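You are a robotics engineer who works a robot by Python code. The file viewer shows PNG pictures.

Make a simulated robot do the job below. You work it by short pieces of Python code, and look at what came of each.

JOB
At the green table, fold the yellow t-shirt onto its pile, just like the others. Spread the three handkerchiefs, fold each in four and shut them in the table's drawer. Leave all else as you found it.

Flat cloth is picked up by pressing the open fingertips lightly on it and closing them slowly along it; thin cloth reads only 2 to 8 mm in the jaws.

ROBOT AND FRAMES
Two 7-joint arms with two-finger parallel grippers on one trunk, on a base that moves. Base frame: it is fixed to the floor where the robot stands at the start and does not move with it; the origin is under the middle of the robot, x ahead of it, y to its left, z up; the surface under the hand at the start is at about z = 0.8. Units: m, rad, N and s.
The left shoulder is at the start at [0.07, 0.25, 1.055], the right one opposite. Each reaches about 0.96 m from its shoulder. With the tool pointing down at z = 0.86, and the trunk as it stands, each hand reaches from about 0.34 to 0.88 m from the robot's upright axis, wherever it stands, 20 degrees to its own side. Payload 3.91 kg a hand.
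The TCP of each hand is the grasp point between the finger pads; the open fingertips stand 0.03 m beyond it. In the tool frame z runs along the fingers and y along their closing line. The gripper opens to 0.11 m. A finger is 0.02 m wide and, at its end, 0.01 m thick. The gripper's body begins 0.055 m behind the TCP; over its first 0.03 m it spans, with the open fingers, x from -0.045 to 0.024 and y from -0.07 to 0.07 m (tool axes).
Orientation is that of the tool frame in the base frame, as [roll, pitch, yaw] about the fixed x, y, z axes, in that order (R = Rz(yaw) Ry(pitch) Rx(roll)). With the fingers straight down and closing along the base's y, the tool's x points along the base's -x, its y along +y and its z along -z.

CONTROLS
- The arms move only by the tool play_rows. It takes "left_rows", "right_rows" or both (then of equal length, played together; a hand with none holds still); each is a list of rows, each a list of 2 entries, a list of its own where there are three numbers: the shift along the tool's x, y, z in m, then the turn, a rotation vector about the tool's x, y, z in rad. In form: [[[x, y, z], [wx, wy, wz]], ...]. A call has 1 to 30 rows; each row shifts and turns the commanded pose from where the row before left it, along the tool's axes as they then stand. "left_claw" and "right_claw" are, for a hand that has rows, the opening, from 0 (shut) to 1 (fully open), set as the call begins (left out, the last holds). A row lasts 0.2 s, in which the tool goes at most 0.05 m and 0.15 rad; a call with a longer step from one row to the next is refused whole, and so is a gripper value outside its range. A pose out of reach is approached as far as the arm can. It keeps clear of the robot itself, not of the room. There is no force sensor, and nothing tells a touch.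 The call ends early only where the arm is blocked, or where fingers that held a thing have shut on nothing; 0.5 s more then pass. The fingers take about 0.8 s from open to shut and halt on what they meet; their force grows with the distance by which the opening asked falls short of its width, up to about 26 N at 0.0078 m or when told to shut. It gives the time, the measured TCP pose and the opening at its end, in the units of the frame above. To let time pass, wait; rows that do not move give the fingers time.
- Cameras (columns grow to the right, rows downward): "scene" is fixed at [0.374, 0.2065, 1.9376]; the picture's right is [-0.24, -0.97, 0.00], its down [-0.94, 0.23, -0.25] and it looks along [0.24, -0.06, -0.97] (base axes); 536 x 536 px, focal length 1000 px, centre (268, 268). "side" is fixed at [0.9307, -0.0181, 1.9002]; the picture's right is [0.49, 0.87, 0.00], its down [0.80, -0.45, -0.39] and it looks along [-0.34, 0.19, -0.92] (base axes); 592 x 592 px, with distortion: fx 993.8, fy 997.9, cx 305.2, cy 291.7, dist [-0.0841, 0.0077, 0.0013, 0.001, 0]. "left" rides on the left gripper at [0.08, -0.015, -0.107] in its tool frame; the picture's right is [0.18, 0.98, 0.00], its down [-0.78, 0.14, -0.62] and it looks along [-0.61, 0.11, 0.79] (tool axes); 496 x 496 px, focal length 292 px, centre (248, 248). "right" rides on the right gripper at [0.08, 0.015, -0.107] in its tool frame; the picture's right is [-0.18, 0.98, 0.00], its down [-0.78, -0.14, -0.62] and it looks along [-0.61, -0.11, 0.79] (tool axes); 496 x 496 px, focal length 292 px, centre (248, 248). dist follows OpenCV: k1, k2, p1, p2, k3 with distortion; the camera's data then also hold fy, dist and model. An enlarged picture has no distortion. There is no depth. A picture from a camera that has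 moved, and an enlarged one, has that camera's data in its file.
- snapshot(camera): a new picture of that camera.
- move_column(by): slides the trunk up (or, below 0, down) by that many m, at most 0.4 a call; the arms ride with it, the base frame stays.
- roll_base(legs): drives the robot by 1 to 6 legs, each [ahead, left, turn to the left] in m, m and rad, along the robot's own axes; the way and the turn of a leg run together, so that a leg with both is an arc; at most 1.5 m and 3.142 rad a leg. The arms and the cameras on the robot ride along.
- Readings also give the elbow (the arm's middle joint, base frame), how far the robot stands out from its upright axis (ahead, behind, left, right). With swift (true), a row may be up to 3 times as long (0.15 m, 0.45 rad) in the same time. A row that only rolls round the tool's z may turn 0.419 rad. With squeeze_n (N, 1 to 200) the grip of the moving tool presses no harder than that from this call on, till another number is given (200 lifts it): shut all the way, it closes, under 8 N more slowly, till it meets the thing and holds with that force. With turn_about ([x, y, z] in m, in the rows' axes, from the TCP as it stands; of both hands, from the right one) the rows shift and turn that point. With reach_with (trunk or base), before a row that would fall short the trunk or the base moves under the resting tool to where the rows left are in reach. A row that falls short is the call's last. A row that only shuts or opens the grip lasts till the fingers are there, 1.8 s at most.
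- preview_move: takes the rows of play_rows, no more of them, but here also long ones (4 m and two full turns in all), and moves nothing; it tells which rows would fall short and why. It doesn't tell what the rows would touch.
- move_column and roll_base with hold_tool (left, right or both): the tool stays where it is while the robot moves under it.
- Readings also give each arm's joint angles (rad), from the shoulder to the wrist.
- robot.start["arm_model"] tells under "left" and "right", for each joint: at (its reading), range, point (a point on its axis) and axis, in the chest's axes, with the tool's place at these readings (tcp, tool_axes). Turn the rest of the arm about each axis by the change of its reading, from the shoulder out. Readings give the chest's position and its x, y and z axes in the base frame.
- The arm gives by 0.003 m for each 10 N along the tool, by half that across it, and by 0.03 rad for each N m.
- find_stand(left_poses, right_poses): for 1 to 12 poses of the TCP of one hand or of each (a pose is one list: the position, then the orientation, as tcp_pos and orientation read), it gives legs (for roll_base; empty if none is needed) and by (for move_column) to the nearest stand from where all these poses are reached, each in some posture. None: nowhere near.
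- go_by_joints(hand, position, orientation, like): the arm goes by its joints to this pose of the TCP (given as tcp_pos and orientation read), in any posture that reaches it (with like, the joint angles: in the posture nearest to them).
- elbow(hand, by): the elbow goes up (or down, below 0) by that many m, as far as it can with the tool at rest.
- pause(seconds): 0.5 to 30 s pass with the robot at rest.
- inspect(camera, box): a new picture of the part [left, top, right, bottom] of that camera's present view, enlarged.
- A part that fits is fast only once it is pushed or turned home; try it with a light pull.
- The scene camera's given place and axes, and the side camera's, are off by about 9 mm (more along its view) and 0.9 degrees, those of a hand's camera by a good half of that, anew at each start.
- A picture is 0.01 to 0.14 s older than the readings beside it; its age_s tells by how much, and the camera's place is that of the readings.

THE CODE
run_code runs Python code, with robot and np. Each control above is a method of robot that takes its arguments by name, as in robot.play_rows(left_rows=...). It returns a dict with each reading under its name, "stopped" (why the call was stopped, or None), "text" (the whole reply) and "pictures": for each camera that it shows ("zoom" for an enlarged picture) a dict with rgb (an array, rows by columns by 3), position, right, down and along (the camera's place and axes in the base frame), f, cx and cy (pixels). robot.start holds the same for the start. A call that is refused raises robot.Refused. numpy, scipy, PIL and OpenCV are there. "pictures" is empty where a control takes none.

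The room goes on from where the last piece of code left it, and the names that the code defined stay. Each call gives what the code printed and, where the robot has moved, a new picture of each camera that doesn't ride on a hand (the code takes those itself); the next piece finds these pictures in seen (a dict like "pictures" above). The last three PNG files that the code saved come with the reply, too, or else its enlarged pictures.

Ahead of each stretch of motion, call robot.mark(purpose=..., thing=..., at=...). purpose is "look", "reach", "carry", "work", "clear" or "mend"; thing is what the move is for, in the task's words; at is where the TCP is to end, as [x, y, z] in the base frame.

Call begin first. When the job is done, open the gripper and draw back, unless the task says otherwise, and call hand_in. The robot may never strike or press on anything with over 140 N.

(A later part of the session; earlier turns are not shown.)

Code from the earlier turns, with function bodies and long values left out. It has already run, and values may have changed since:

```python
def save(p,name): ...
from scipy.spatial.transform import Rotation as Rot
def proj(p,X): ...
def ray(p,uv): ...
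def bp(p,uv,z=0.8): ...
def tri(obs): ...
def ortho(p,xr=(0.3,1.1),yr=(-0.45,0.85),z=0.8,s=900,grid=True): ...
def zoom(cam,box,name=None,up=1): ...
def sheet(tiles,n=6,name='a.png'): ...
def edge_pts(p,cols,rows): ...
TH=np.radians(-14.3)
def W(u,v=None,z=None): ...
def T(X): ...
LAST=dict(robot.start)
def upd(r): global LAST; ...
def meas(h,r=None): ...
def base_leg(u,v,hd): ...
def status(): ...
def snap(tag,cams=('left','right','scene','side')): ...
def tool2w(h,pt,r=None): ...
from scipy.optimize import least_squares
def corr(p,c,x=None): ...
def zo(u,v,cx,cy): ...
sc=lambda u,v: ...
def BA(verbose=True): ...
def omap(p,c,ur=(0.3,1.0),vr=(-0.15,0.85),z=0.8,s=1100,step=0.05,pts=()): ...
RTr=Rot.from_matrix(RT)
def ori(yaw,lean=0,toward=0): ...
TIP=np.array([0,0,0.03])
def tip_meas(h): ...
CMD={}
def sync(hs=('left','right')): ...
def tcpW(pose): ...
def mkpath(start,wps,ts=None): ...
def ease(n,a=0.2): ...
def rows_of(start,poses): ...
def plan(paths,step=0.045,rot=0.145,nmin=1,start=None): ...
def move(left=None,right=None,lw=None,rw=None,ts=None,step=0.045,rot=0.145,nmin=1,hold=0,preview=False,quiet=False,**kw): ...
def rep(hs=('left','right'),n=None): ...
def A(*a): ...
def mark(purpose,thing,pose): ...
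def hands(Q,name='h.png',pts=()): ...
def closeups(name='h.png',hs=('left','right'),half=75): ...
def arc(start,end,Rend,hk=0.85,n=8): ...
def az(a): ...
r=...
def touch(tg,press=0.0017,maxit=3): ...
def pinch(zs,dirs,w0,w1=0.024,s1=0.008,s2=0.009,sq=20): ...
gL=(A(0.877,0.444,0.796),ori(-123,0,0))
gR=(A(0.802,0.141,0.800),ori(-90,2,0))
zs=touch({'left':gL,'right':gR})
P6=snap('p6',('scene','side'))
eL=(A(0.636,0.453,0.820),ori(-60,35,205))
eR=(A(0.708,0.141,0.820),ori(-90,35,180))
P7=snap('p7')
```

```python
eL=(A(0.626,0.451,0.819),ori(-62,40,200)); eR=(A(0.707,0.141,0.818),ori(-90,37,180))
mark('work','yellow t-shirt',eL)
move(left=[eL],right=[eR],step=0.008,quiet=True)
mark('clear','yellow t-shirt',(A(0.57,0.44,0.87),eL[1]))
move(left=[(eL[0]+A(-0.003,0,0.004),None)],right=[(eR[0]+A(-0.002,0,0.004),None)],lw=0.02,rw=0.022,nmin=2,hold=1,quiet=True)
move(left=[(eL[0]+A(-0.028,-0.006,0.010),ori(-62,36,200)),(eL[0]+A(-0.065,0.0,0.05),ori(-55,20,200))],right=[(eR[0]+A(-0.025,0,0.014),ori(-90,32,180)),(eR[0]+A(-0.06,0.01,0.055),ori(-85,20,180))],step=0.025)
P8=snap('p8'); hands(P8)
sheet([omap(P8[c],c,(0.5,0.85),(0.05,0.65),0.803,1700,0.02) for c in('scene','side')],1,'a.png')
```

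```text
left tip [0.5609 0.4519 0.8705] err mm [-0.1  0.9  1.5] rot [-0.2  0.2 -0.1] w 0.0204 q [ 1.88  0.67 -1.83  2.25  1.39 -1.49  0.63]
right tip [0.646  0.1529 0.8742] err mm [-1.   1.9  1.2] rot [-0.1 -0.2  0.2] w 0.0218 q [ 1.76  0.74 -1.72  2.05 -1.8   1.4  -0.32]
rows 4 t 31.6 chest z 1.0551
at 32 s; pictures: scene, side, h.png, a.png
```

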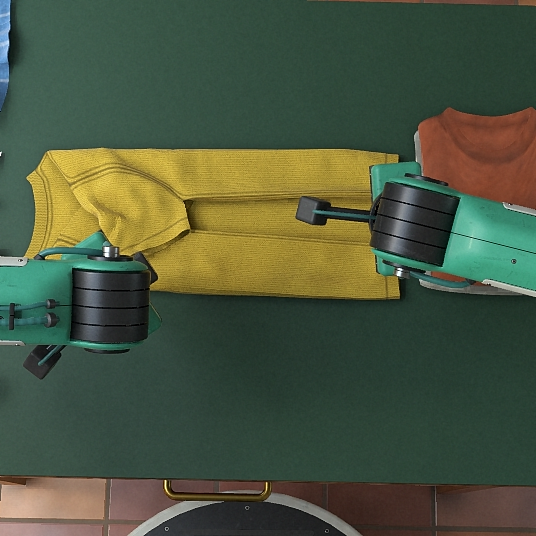

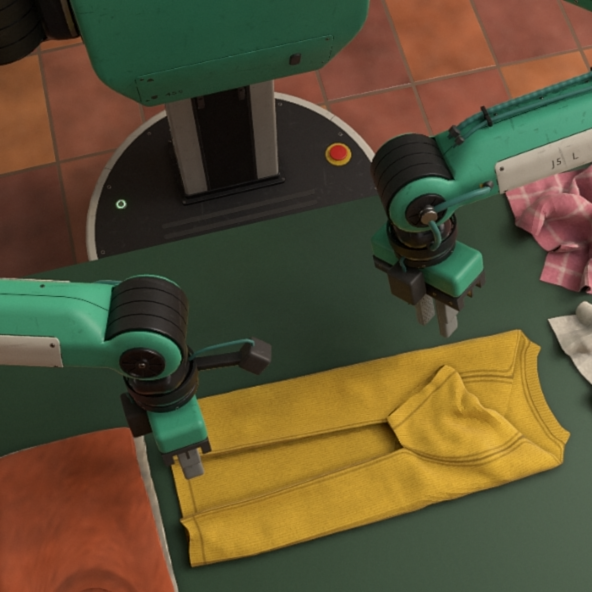

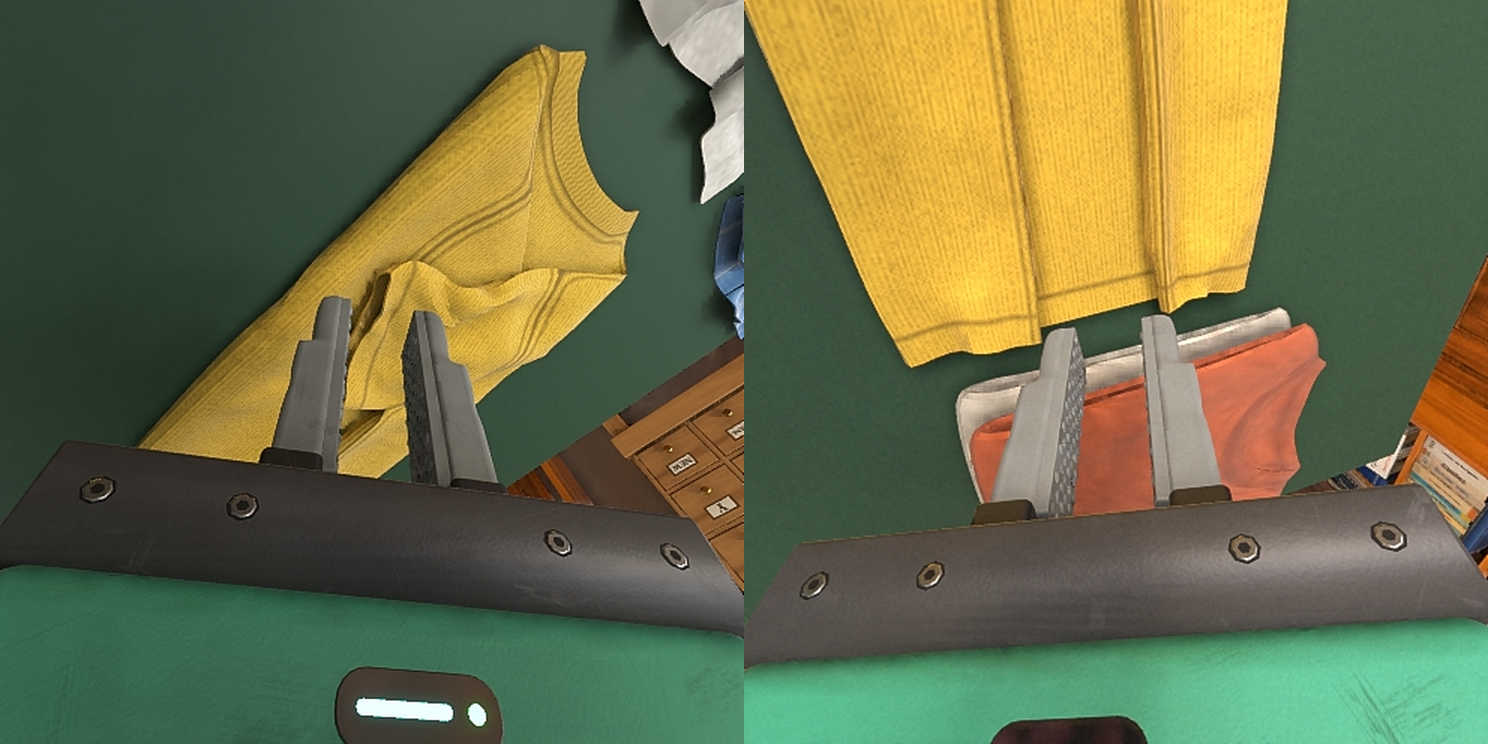

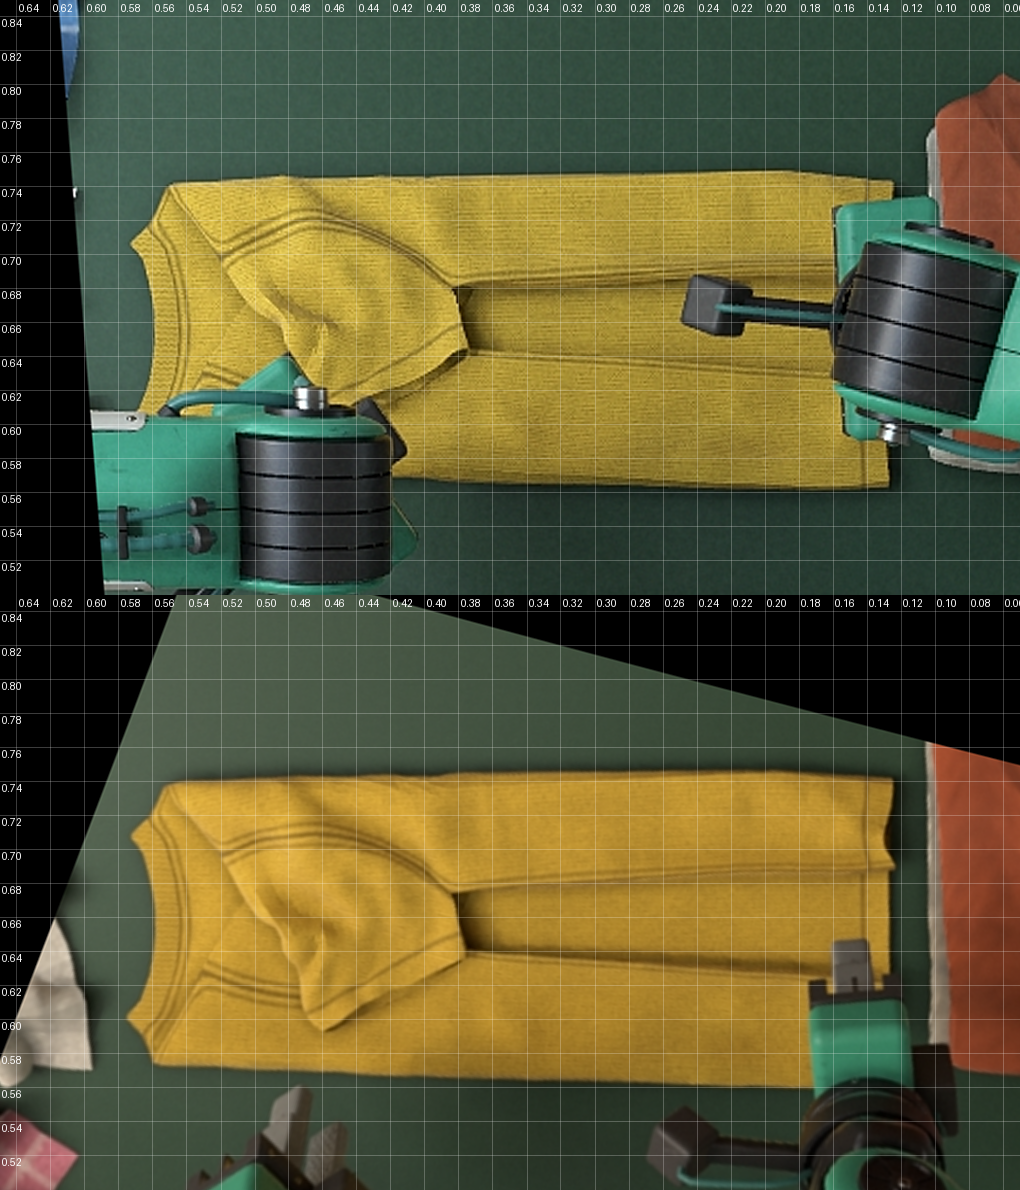

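```python
def oriv(yaw,lu=0,lv=0): return ori(yaw,np.hypot(lu,lv),np.degrees(np.arctan2(lv,lu)))
hL=(A(0.724,0.143,0.87),oriv(-180,4,-3)); hR=(A(0.577,0.140,0.87),oriv(0,-4,-3))
r=move(left=[hL,(A(0.724,0.143,0.80),None),(A(0.724,0.34,0.96),oriv(-180,8,8)),(A(0.724,0.53,0.83),oriv(-180,6,15)),(A(0.722,0.55,0.80),oriv(-180,4,10))],
     right=[hR,(A(0.577,0.14,0.80),None),(A(0.58,0.34,0.96),oriv(0,-8,8)),(A(0.583,0.53,0.83),oriv(0,-6,15)),(A(0.585,0.55,0.80),oriv(0,-4,10))],ts=[0,.35,.45,.7,.93,1],preview=True)
pz=zoom('scene',[400,440,536,536],'a.png',1.5)
pz2=zoom('scene',[0,440,136,536],'b.png',1.5)
print(T(bp(corr(P8['scene'],'scene'),(440,489),0)),T(bp(corr(P8['scene'],'scene'),(30,485),0)))
```

```text
50 rows: every row is in reach
[ 0.37984241 -0.05868304  0.        ] [ 3.78906826e-01  7.18883776e-01 -2.22044605e-16]
at 32 s; pictures: scene, side, a.png, b.png
```

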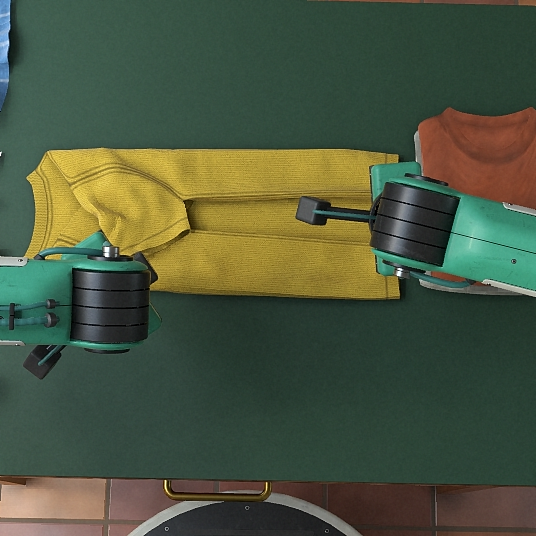

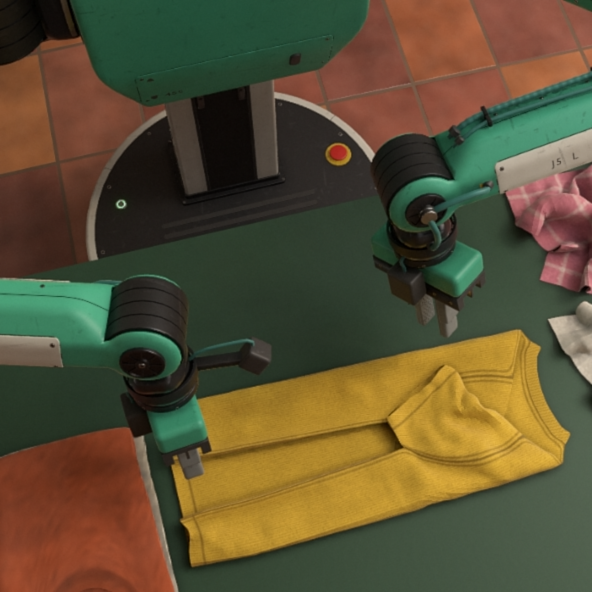

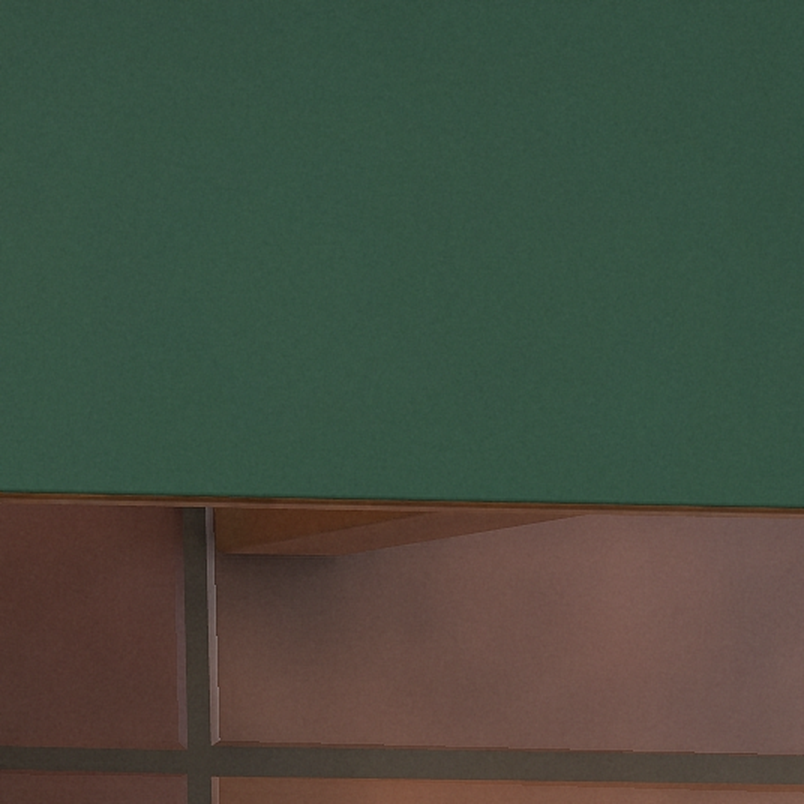

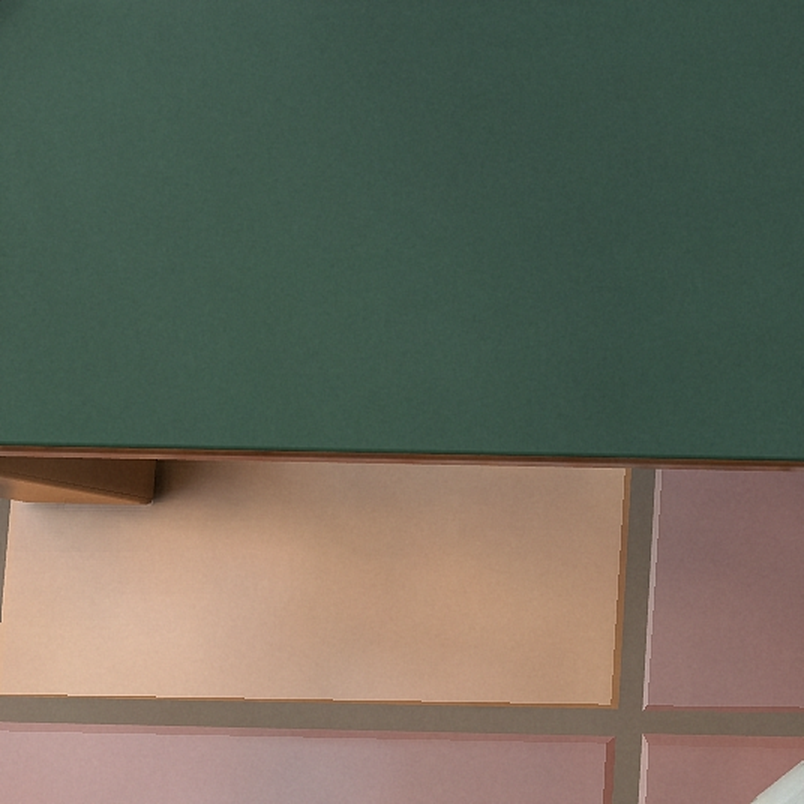

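```python
def poseW(pose):
    return tcpW(pose).tolist(),(RTr*pose[1]).as_euler('xyz').tolist()
hR=(A(0.577,0.150,0.885),oriv(0,-4,-3))
p,o=poseW(hR)
mark('reach','yellow t-shirt',hR)
try:
    r=upd(robot.go_by_joints(hand='right',position=p,orientation=o,like=[1.68,0.74,-1.62,2.05,1.54,-1.55,1.35])); print(r['text'])
    CMD['right']=hR; rep()
except robot.Refused as e: print('refused',e)
```

```text
time_s: 36.6
left_tcp_pos: [0.645, 0.2982, 0.8983]
left_orientation: [2.806, 0.087, 1.916]
left_grip_width: 0.0204
left_joint angles: [1.883, 0.667, -1.831, 2.25, 1.391, -1.487, 0.627]
left_elbow: [0.6358, 0.6521, 1.1491]
right_tcp_pos: [0.5934, 0.002, 0.9151]
right_orientation: [3.089, 0.075, 2.89]
right_grip_width: 0.0218
right_joint angles: [1.676, 0.784, -1.545, 2.077, 1.623, -1.552, 1.295]
right_elbow: [0.3711, -0.312, 1.085]
trunk travel left (down, up): [-0.49, 0.45]
robot x, y, heading: [0.1451, 0.2798, -0.252]
stands out: [0.54, 0.29, 0.56, 0.59]
chest position: [0.1496, 0.2796, 1.0534]
chest axes: [[0.9684, -0.2494, -0.0037], [0.2494, 0.9684, 0.0002], [0.0035, -0.0011, 1.0]]
left tip [0.5609 0.4518 0.8701] err mm [-0.1  0.8  1.1] rot [-0.   0.2 -0.1] w 0.0204 q [ 1.88  0.67 -1.83  2.25  1.39 -1.49  0.63]
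right tip [0.5768 0.1501 0.8852] err mm [-0.2  0.1  0.2] rot [ 0.  -0.3 -0. ] w 0.0218 q [ 1.68  0.78 -1.54  2.08  1.62 -1.55  1.3 ]
rows None t 36.6 chest z 1.0534
at 37 s; pictures: scene, side
```

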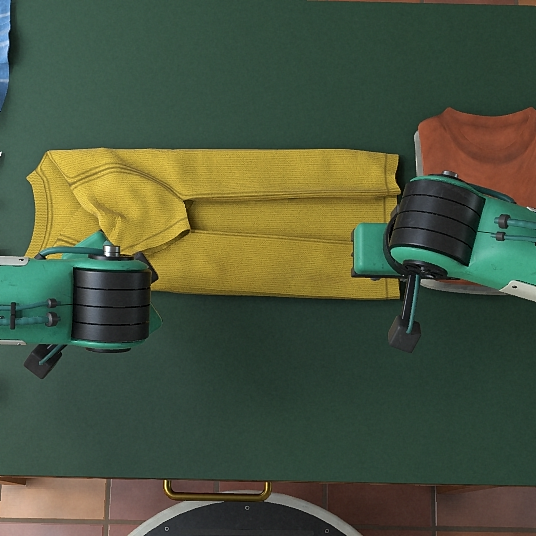

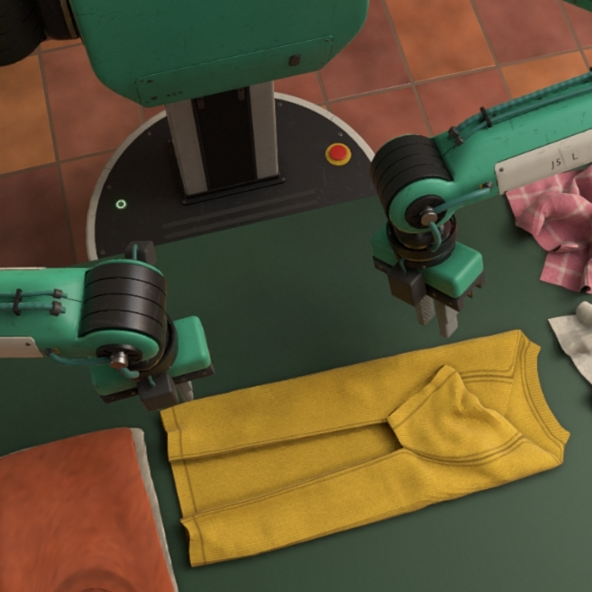

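```python
AM=robot.start['arm_model']
def fk(h,q):
    m=AM[h]; R=np.eye(3); t=np.zeros(3); pts=[]
    for i in range(7):
        pt=np.array(m['point'][i]); ax=np.array(m['axis'][i]); ax=ax/np.linalg.norm(ax)
        pts.append(R@pt+t)
        Ri=Rot.from_rotvec(ax*(q[i]-m['at'][i])).as_matrix(); ti=pt-Ri@pt
        t=R@ti+t; R=R@Ri
    return R@np.array(m['tcp'])+t,R@np.array(m['tool_axes']).T,np.array(pts)
def chest(base=None,z=None):
    if base is None:
        x,y,hd=LAST['robot x, y, heading']; b=T([x,y,0]); base=(b[0],b[1],np.degrees(hd-TH))
    Rc=Rot.from_euler('z',base[2],degrees=True).as_matrix()
    return A(base[0],base[1],z or LAST['chest position'][2])+Rc@A(0.004,0,0),Rc
def ik(h,pose,q0,base=None,z=None,ez=None):
    c,Rc=chest(base,z); Rt=Rc.T@pose[1].as_matrix(); pt=Rc.T@(pose[0]-pose[1].apply(TIP)-c)
    lo,hi=np.array(AM[h]['range']).T; q0=np.clip(q0,lo+1e-3,hi-1e-3)
    ez=0.07 if ez is None else ez
    def f(q):
        p,R,pts=fk(h,q); return np.r_[(p-pt)*100,Rot.from_matrix(R@Rt.T).as_rotvec()*20,(pts[3][2]-ez)*1.0,(q-q0)*0.01]
    s=least_squares(f,q0,bounds=(lo,hi)); p,R,pts=fk(h,s.x)
    return s.x,np.linalg.norm(p-pt)+0.2*Rot.from_matrix(R@Rt.T).magnitude(),pts@Rc.T+c
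def spheres(h,pose,pts):
    S=[]
    for t in np.linspace(0,1,12): S.append((*(pts[3]*(1-t)+pts[5]*t),0.058 if t>0.9 else 0.045))
    tcp=pose[0]-pose[1].apply(TIP)
    for loc,r in [((0,0,-0.135),0.042),((0,0.04,-0.08),0.03),((0,-0.04,-0.08),0.03),((-0.022,0,-0.085),0.027),((0.08,0.0,-0.11),0.03),((0,0,-0.03),0.02),((0,0,0.015),0.015)]:
        S.append((*(tcp+pose[1].apply(loc)),r))
    return np.array(S)
def check(L,Rr,base=None,z=None,ez=None):
    qL=np.array(LAST['left_joint angles']); qR=np.array(LAST['right_joint angles'])
    for a,b in zip(L,Rr):
        qL,eL_,pL=ik('left',a,qL,base,z,ez); qR,eR_,pR=ik('right',b,qR,base,z,ez)
        s1,s2=spheres('left',a,pL),spheres('right',b,pR)
        D=np.linalg.norm(s1[:,None,:3]-s2[None,:,:3],axis=2)-s1[:,3,None]-s2[None,:,3]
        print(a[0].round(3),'clr %.3f'%D.min(),np.unravel_index(D.argmin(),D.shape)[0].item(),np.unravel_index(D.argmin(),D.shape)[1].item(),'err %.3f %.3f'%(eL_,eR_),qL.round(1),qR.round(1))
L=[(A(0.72,0.33,0.88),oriv(-120,0,0)),(A(0.724,0.143,0.80),oriv(-180,4,-3)),(A(0.724,0.34,0.96),oriv(-180,8,8)),(A(0.724,0.53,0.83),oriv(-180,6,15)),(A(0.722,0.55,0.80),oriv(-180,4,10))]
Rr=[hR,(A(0.577,0.14,0.80),oriv(0,-4,-3)),(A(0.58,0.34,0.96),oriv(0,-8,8)),(A(0.583,0.53,0.83),oriv(0,-6,15)),(A(0.585,0.55,0.80),oriv(0,-4,10))]
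check(L,Rr); print(); check(L,Rr,base=(0.07,0.42,-15))
```

```text
[0.72 0.33 0.88] clr 0.132 15 13 err 0.000 0.000 [ 1.8  0.3 -1.7  1.4  1.8 -1.5 -1. ] [ 1.8  0.8 -1.7  2.1  1.7 -1.4  1.3]
[0.724 0.143 0.8  ] clr 0.036 8 11 err 0.000 0.000 [ 1.8 -0.4 -2.3  0.7  2.4 -1.3 -2.3] [ 1.8  0.8 -2.   2.1  1.6 -1.2  1.3]
[0.724 0.34  0.96 ] clr 0.057 7 11 err 0.000 0.000 [ 1.7  0.3 -1.5  1.2  1.9 -1.7 -2.2] [ 1.7  0.2 -1.4  1.7  1.6 -1.8  1.5]
[0.724 0.53  0.83 ] clr 0.012 7 11 err 0.000 0.000 [ 1.8  0.7 -2.   1.4  2.1 -1.3 -2.5] [ 1.7 -0.4 -1.8  1.1  1.7 -1.6  1.5]
[0.722 0.55  0.8  ] clr 0.004 7 11 err 0.000 0.000 [ 1.8  0.7 -2.1  1.5  2.  -1.2 -2.5] [ 1.6 -0.4 -1.8  1.1  1.7 -1.6  1.4]

[0.72 0.33 0.88] clr 0.132 15 13 err 0.000 0.000 [ 1.8  0.4 -1.7  1.4  1.8 -1.5 -0.8] [ 1.8  0.7 -1.7  1.9  1.7 -1.4  0.9]
[0.724 0.143 0.8  ] clr 0.044 8 11 err 0.000 0.000 [ 1.8 -0.3 -2.4  0.7  2.5 -1.3 -2.2] [ 1.8  0.6 -2.   1.9  1.7 -1.2  0.9]
[0.724 0.34  0.96 ] clr 0.077 10 11 err 0.000 0.000 [ 1.8  0.5 -1.6  1.3  1.9 -1.6 -2. ] [ 1.7  0.1 -1.4  1.7  1.6 -1.8  1.3]
[0.724 0.53  0.83 ] clr 0.046 8 11 err 0.000 0.000 [ 1.9  0.9 -2.   1.7  2.  -1.2 -2.3] [ 1.7 -0.4 -1.8  1.2  1.6 -1.6  1.4]
[0.722 0.55  0.8  ] clr 0.034 8 11 err 0.000 0.000 [ 1.9  0.9 -2.1  1.7  1.9 -1.2 -2.2] [ 1.6 -0.4 -1.7  1.2  1.5 -1.6  1.3]
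at 37 s; pictures: none, as the robot has not moved
```

```python
for b,z,ez in [((0.07,0.42,-25),None,None),((0.07,0.48,-25),None,None),((0.08,0.42,-15),1.15,0.07),((0.071,0.307,0),1.15,0.12),((0.071,0.307,0),None,0.18)]:
    print(b,z,ez); check(L[1:],Rr[1:],base=b,z=z,ez=ez)
```

```text
(0.07, 0.42, -25) None None
[0.724 0.143 0.8  ] clr 0.053 10 11 err 0.000 0.000 [ 1.8  0.1 -2.1  1.   2.1 -1.3 -1.9] [ 1.8  0.4 -1.9  1.7  1.7 -1.2  0.8]
[0.724 0.34  0.96 ] clr 0.078 15 15 err 0.000 0.000 [ 1.8  0.7 -1.6  1.5  1.9 -1.6 -1.9] [ 1.7 -0.1 -1.4  1.6  1.6 -1.8  1.2]
[0.724 0.53  0.83 ] clr 0.067 15 15 err 0.000 0.070 [ 2.   1.2 -2.2  1.8  2.  -1.2 -2.2] [ 1.5 -0.4 -1.6  1.4  1.4 -1.6  1.3]
[0.722 0.55  0.8  ] clr 0.055 15 15 err 0.000 0.074 [ 2.1  1.2 -2.3  1.8  1.9 -1.2 -2.2] [ 1.5 -0.4 -1.6  1.3  1.3 -1.6  1.3]
(0.07, 0.48, -25) None None
[0.724 0.143 0.8  ] clr 0.048 10 11 err 0.000 0.000 [ 1.8 -0.2 -2.4  0.7  2.5 -1.3 -2.1] [ 1.8  0.5 -2.   1.7  1.7 -1.2  0.7]
[0.724 0.34  0.96 ] clr 0.078 15 15 err 0.000 0.000 [ 1.8  0.6 -1.6  1.4  1.9 -1.6 -1.8] [ 1.7  0.1 -1.4  1.6  1.6 -1.8  1.1]
[0.724 0.53  0.83 ] clr 0.062 10 11 err 0.000 0.011 [ 1.9  1.1 -2.1  1.8  1.9 -1.2 -2.1] [ 1.5 -0.4 -1.6  1.3  1.4 -1.8  1.2]
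[0.722 0.55  0.8  ] clr 0.048 10 11 err 0.000 0.016 [ 1.9  1.1 -2.2  1.8  1.8 -1.1 -2.1] [ 1.5 -0.4 -1.6  1.3  1.3 -1.7  1.2]
(0.08, 0.42, -15) 1.15 0.07
[0.724 0.143 0.8  ] clr 0.046 10 11 err 0.000 0.000 [ 1.6 -0.4 -2.6  0.6  2.6 -1.2 -2.2] [ 1.8  0.5 -2.2  1.8  1.6 -0.9  1. ]
[0.724 0.34  0.96 ] clr 0.078 10 11 err 0.000 0.000 [ 1.8  0.5 -1.8  1.4  2.  -1.4 -2. ] [ 1.7  0.2 -1.7  1.8  1.6 -1.5  1.4]
[0.724 0.53  0.83 ] clr 0.055 10 11 err 0.000 0.000 [ 1.9  0.8 -2.3  1.7  2.  -0.9 -2.3] [ 1.5 -0.4 -1.8  1.2  1.4 -1.6  1.4]
[0.722 0.55  0.8  ] clr 0.038 10 11 err 0.000 0.000 [ 1.9  0.8 -2.4  1.7  1.9 -0.9 -2.3] [ 1.4 -0.4 -1.7  1.2  1.3 -1.6  1.4]
(0.071, 0.307, 0) 1.15 0.12
[0.724 0.143 0.8  ] clr 0.036 8 11 err 0.000 0.000 [ 1.6 -0.4 -2.3  0.6  2.3 -1.3 -2.3] [ 2.   0.5 -2.5  2.   1.5 -0.8  1.4]
[0.724 0.34  0.96 ] clr 0.053 7 11 err 0.000 0.000 [ 1.9  0.2 -2.1  1.3  2.2 -1.3 -2.3] [ 1.9  0.2 -1.8  1.8  1.7 -1.4  1.6]
[0.724 0.53  0.83 ] clr 0.029 7 11 err 0.000 0.000 [ 1.9  0.5 -2.6  1.4  2.5 -0.9 -2.8] [ 1.5 -0.4 -1.8  1.1  1.5 -1.6  1.5]
[0.722 0.55  0.8  ] clr 0.022 8 11 err 0.000 0.000 [ 1.9  0.5 -2.6  1.4  2.4 -0.8 -2.7] [ 1.4 -0.4 -1.7  1.   1.4 -1.6  1.4]
(0.071, 0.307, 0) None 0.18
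[0.724 0.143 0.8  ] clr 0.033 8 11 err 0.000 0.000 [ 1.8 -0.4 -2.4  0.7  2.5 -1.3 -2.3] [ 2.2  0.6 -2.4  2.1  1.8 -0.9  1.2]
[0.724 0.34  0.96 ] clr 0.042 7 11 err 0.000 0.000 [ 2.1  0.2 -2.1  1.2  2.4 -1.4 -2.4] [ 2.   0.2 -1.8  1.7  1.9 -1.5  1.5]
[0.724 0.53  0.83 ] clr 0.015 7 11 err 0.000 0.000 [ 2.1  0.5 -2.6  1.4  2.6 -1.  -2.8] [ 1.8 -0.4 -1.8  1.1  1.8 -1.6  1.5]
[0.722 0.55  0.8  ] clr 0.009 7 11 err 0.000 0.000 [ 2.1  0.5 -2.6  1.5  2.4 -1.  -2.7] [ 1.7 -0.4 -1.8  1.1  1.7 -1.5  1.4]
at 37 s; pictures: none, as the robot has not moved
```

```python
def goto_base(u,v,hd,**kw):
    leg=base_leg(u,v,TH+np.radians(hd))
    old={h:tip_meas(h) for h in CMD}; x0,y0,h0=LAST['robot x, y, heading']
    r=upd(robot.roll_base(legs=[leg],**kw))
    if r['stopped']: print('STOPPED',r['text'])
    sync(); status(); return r
hL=(A(0.724,0.146,0.845),oriv(-180,4,-3)); hR=(A(0.577,0.143,0.845),oriv(0,-4,-3))
mark('reach','yellow t-shirt',hL)
goto_base(0.075,0.43,-16)
Lw=[(A(0.70,0.30,0.875),oriv(-125,0,0)),hL]; Rw=[(A(0.55,0.145,0.872),oriv(-8,-4,-3)),hR]
r=move(left=Lw,right=Rw,ts=[0,.5,1],preview=True)
if 'every row' in r['text']:
    move(left=Lw,right=Rw,ts=[0,.5,1],lw=0.038,rw=0.038)
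    P9=snap('p9'); hands(P9)
    sheet([omap(P9['left'],'left',(0.65,0.80),(0.07,0.22),0.803,4500,0.01),omap(P9['right'],'right',(0.52,0.67),(0.07,0.22),0.805,4500,0.01)],2,'a.png')
```

```text
left uvz [0.5755 0.4354 0.8981] x [-0.31  0.95 -0.09] z [ 0.34  0.02 -0.94] w 0.0204 q [1.883, 0.667, -1.831, 2.25, 1.391, -1.487, 0.627] elb [0.58 0.79 1.15]
right uvz [0.5162 0.1399 0.9146] x [-0.96  0.27 -0.07] z [ 0.08  0.03 -1.  ] w 0.0218 q [1.674, 0.784, -1.545, 2.073, 1.627, -1.552, 1.292] elb [ 0.29 -0.17  1.08]
base [0.076 0.426] -16.2 chest z 1.0535 t 38.3 stopped None
16 rows: every row is in reach
left tip [0.7238 0.1463 0.8455] err mm [-0.2  0.3  0.5] rot [ 0.1  0.1 -0. ] w 0.0384 q [ 1.63 -0.15 -1.67  0.72  1.74 -1.62 -1.99]
right tip [0.5766 0.1433 0.8455] err mm [-0.4  0.3  0.5] rot [0.2 0.1 0.1] w 0.0378 q [ 1.6   0.69 -1.56  1.89  1.57 -1.5   0.92]
rows 16 t 42.7 chest z 1.0529
at 43 s; pictures: scene, side, h.png, a.png
```

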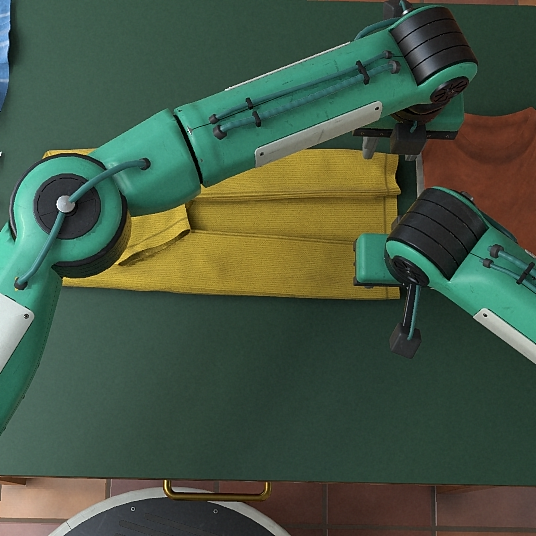

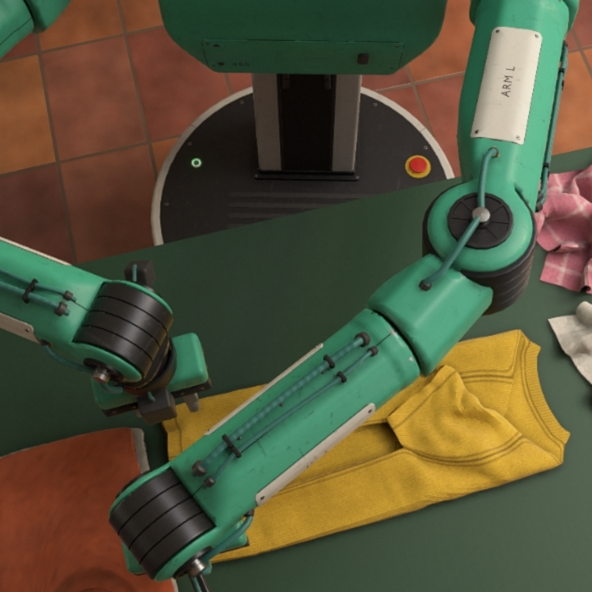

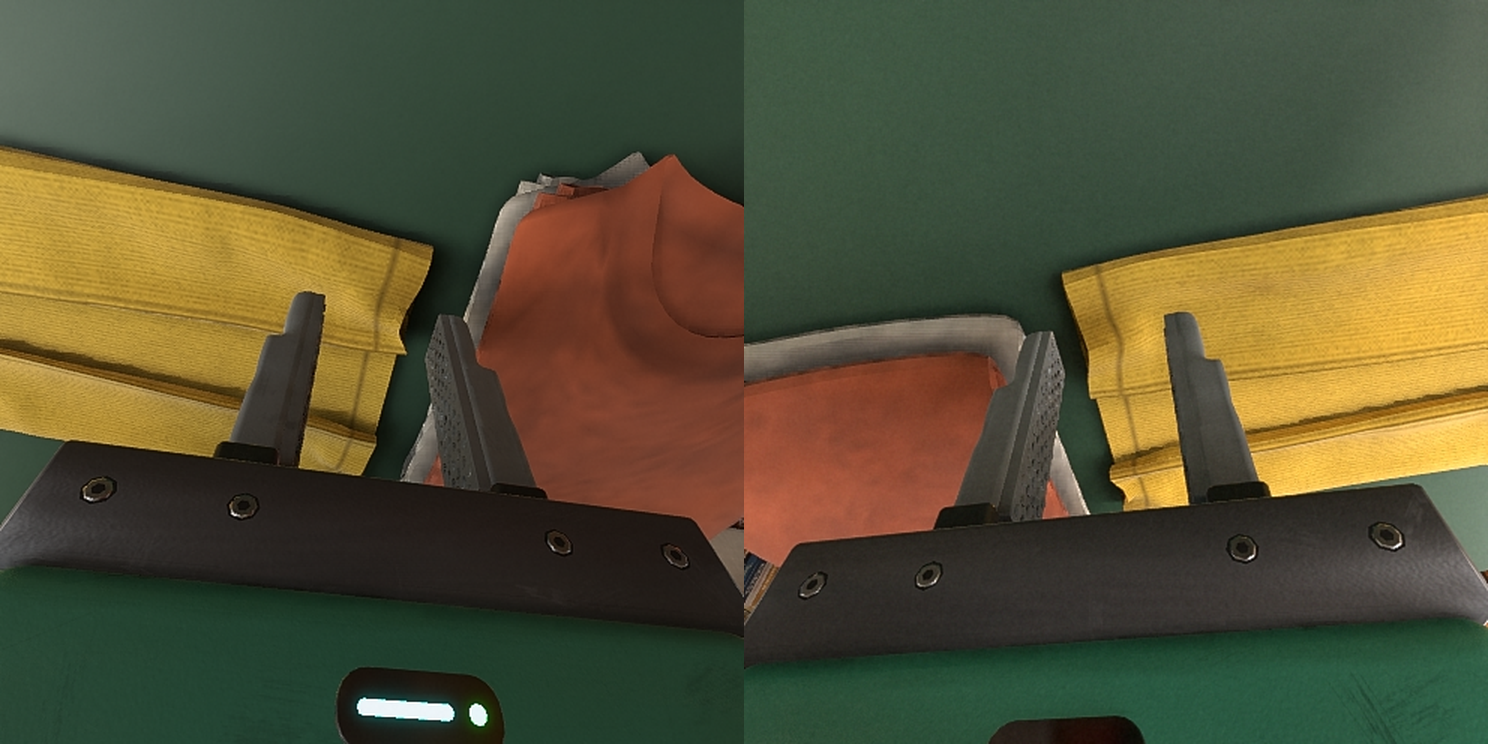

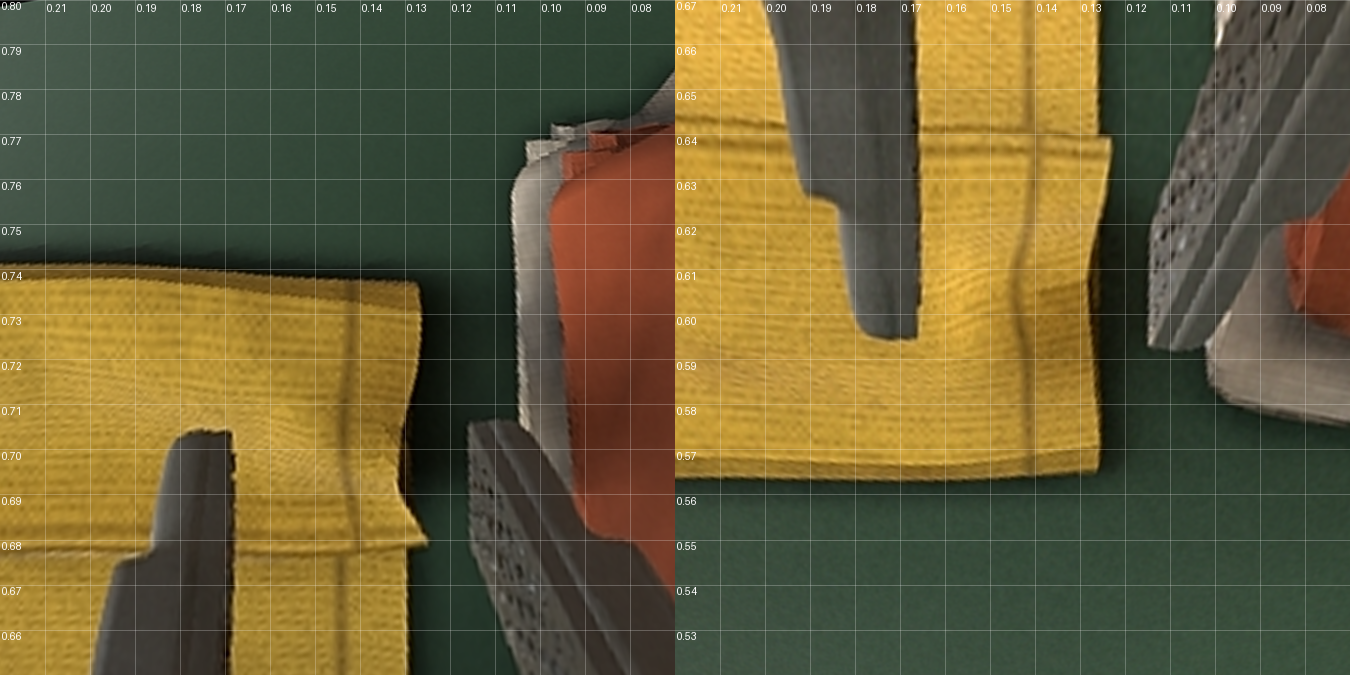

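```python
gL=(A(0.723,0.1435,0.796),oriv(-180,2,-3)); gR=(A(0.580,0.141,0.799),oriv(0,-2,-3))
mark('reach','yellow t-shirt',gL)
move(left=[(gL[0]+A(0,0,0.03),gL[1])],right=[(gR[0]+A(0,0,0.03),gR[1])],quiet=True) if False else None
def touch(tg,press=0.0017,maxit=3,via=0.02):
    kw={h:[(tg[h][0]+A(0,0,min(via,(CMD[h][0][2]-tg[h][0][2])*0.6)),tg[h][1]),tg[h]] for h in tg}
    move(**kw,ts=[0,0.4,1],nmin=4,step=0.02,quiet=True)
    for it in range(maxit):
        e={h:tip_meas(h)[0][2]-CMD[h][0][2] for h in tg}
        print('touch',{h:(round(float(tip_meas(h)[0][2]),4),round(float(e[h])*1000,1)) for h in tg})
        low={h:[(CMD[h][0]-A(0,0,0.003),None)] for h in tg if e[h]<0.0012}
        if not low or it==maxit-1: break
        move(**low,quiet=True)
    return {h:tip_meas(h)[0][2]-press for h in tg}
zs=touch({'left':gL,'right':gR},via=0.03)
closeups('a.png')
pinch(zs,{'left':az(90),'right':az(90)},0.038,w1=0.022,s1=0.008,s2=0.008)
closeups(); P10=snap('p10')
hands(P10,'b.png')
```

```text
touch {'left': (0.7973, 1.3), 'right': (0.8032, 4.2)}
half {'left': 0.0244, 'right': 0.0239}
left tip [0.7222 0.1589 0.7979] err mm [-0.8 -0.6  1.8] rot [ 0.   0.2 -0.1] w 0.004 q [ 1.58 -0.1  -1.71  0.83  1.69 -1.53 -1.94]
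right tip [0.5801 0.1581 0.8051] err mm [0.1 1.1 3.1] rot [ 0.3 -0.3 -0.2] w 0.0048 q [ 1.53  0.65 -1.6   1.85  1.52 -1.46  0.93]
rows 4 t 46.5 chest z 1.0563
at 47 s; pictures: scene, side, a.png, h.png, b.png
```

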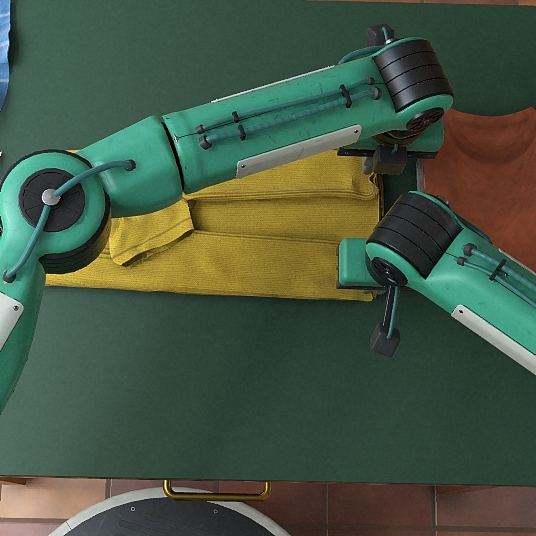

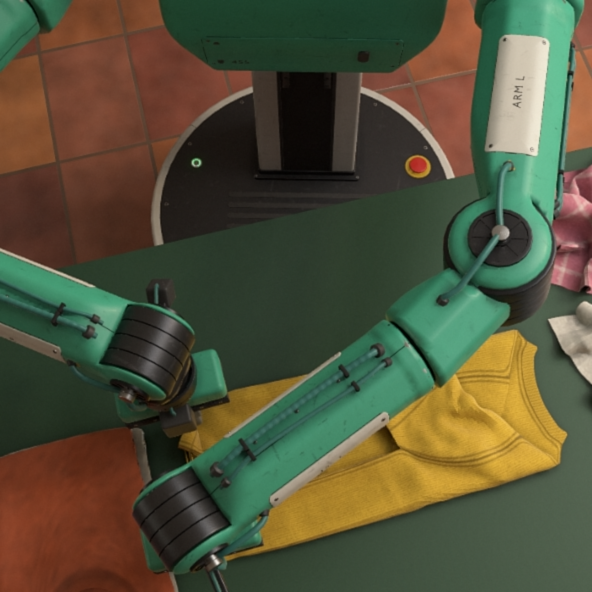

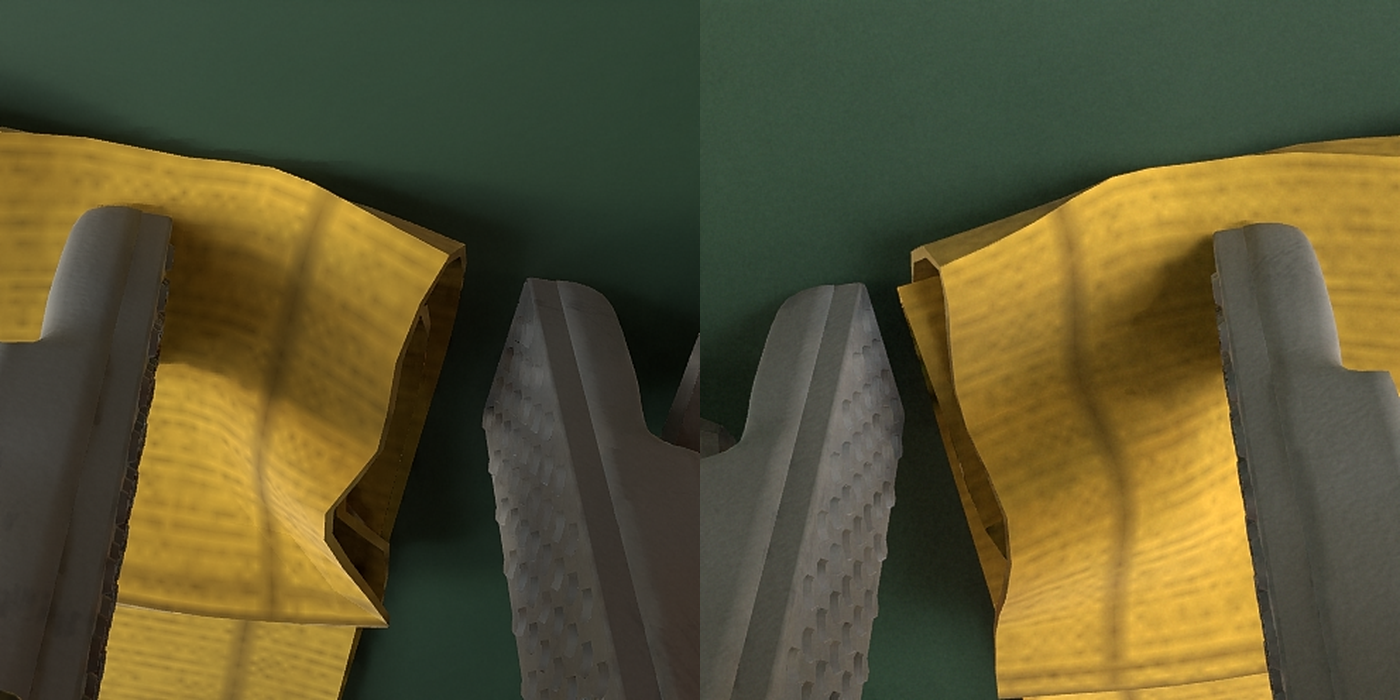

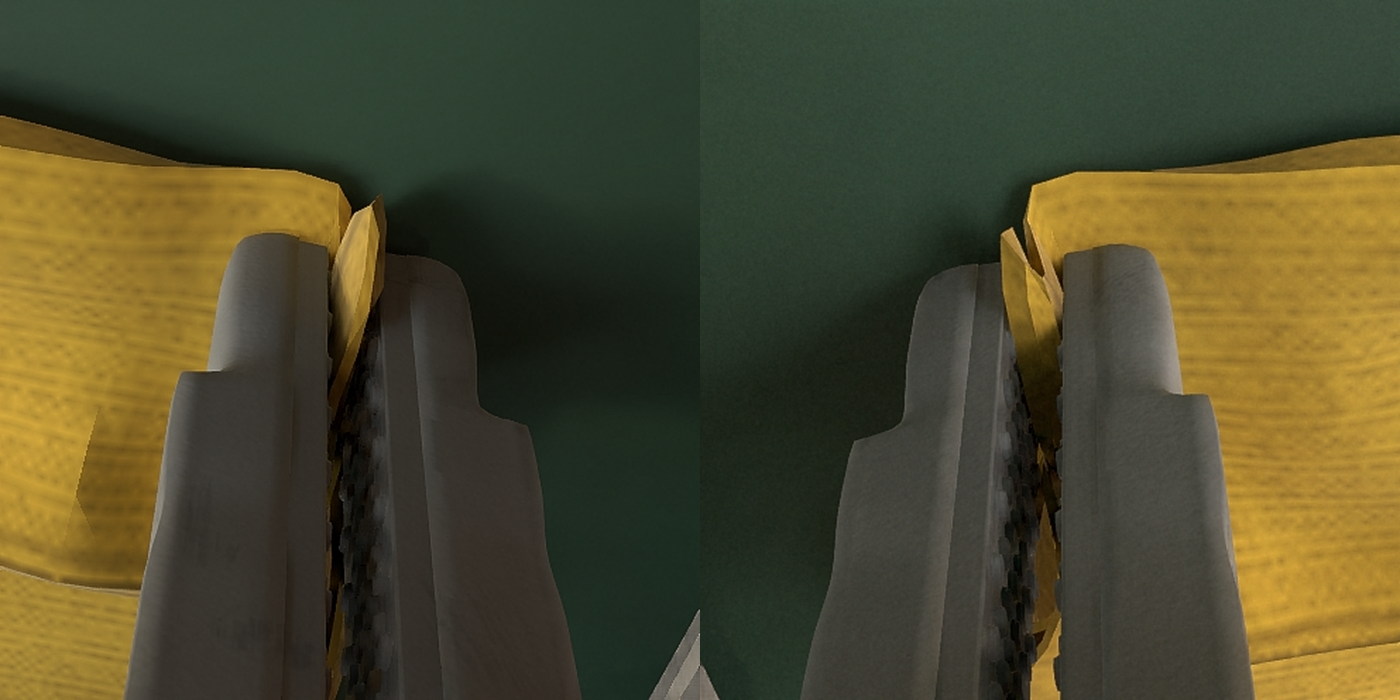

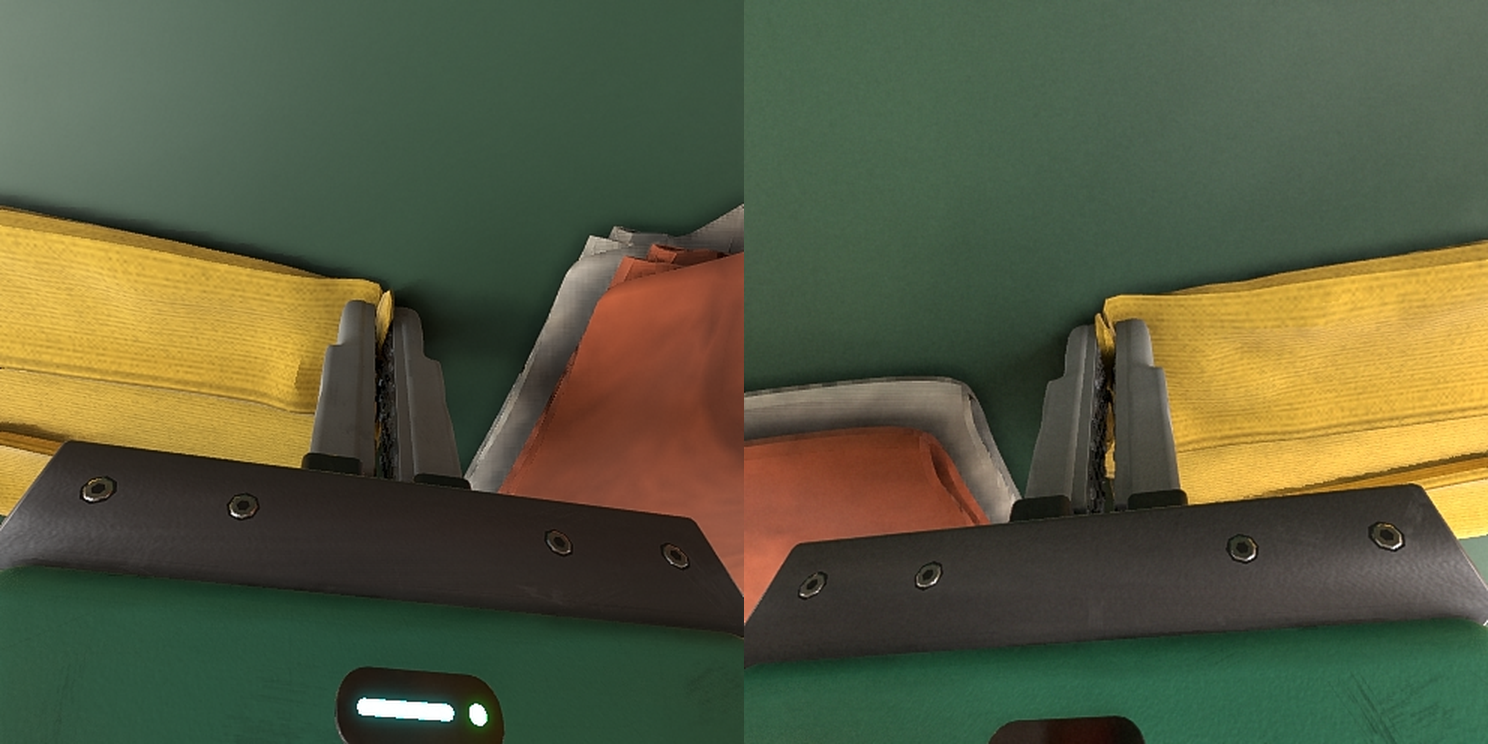

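```python
eL=(A(0.724,0.508,0.822),oriv(-180,6,18)); eR=(A(0.585,0.506,0.828),oriv(0,-6,18))
fL,fR=arc(CMD['left'],*eL,hk=0.86),arc(CMD['right'],*eR,hk=0.86)
check([fL(t) for t in(0,.3,.6,1)],[fR(t) for t in(0,.3,.6,1)],ez=0.05)
r=move(left=fL,right=fR,step=0.032,preview=True)
if 'every row' in r['text']:
    mark('work','yellow t-shirt',eL)
    move(left=fL,right=fR,step=0.032)
    P11=snap('p11'); hands(P11)
    sheet([omap(P11['left'],'left',(0.63,0.78),(0.47,0.62),0.803,4500,0.01),omap(P11['right'],'right',(0.53,0.68),(0.47,0.62),0.805,4500,0.01)],2,'a.png')
```

```text
[0.723 0.16  0.796] clr 0.031 10 11 err 0.000 0.000 [ 1.7 -0.1 -2.1  0.8  2.1 -1.4 -2. ] [ 1.7  0.6 -1.9  1.8  1.7 -1.3  0.9]
[0.723 0.24  0.923] clr 0.043 10 11 err 0.000 0.000 [ 1.7  0.2 -1.5  1.2  1.7 -1.6 -1.9] [ 1.7  0.4 -1.5  1.8  1.6 -1.7  1.1]
[0.724 0.383 0.955] clr 0.049 10 11 err 0.000 0.000 [ 1.7  0.6 -1.5  1.5  1.8 -1.6 -1.9] [ 1.7  0.  -1.4  1.6  1.6 -1.9  1.3]
[0.724 0.508 0.822] clr 0.050 8 11 err 0.000 0.000 [ 1.8  0.9 -1.9  1.7  2.  -1.2 -2.2] [ 1.7 -0.4 -1.8  1.3  1.6 -1.7  1.4]
19 rows: every row is in reach
left tip [0.7246 0.5079 0.8217] err mm [ 0.6 -0.1 -0.3] rot [-0.  -0.1 -0.1] w 0.004 q [ 1.53  0.95 -1.57  1.71  1.8  -1.33 -2.14]
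right tip [0.5854 0.5061 0.8282] err mm [0.4 0.1 0.2] rot [ 0.2 -0.1 -0. ] w 0.0046 q [ 1.72 -0.35 -1.74  1.34  1.59 -1.67  1.39]
rows 19 t 51.7 chest z 1.0523
at 52 s; pictures: scene, side, h.png, a.png
```

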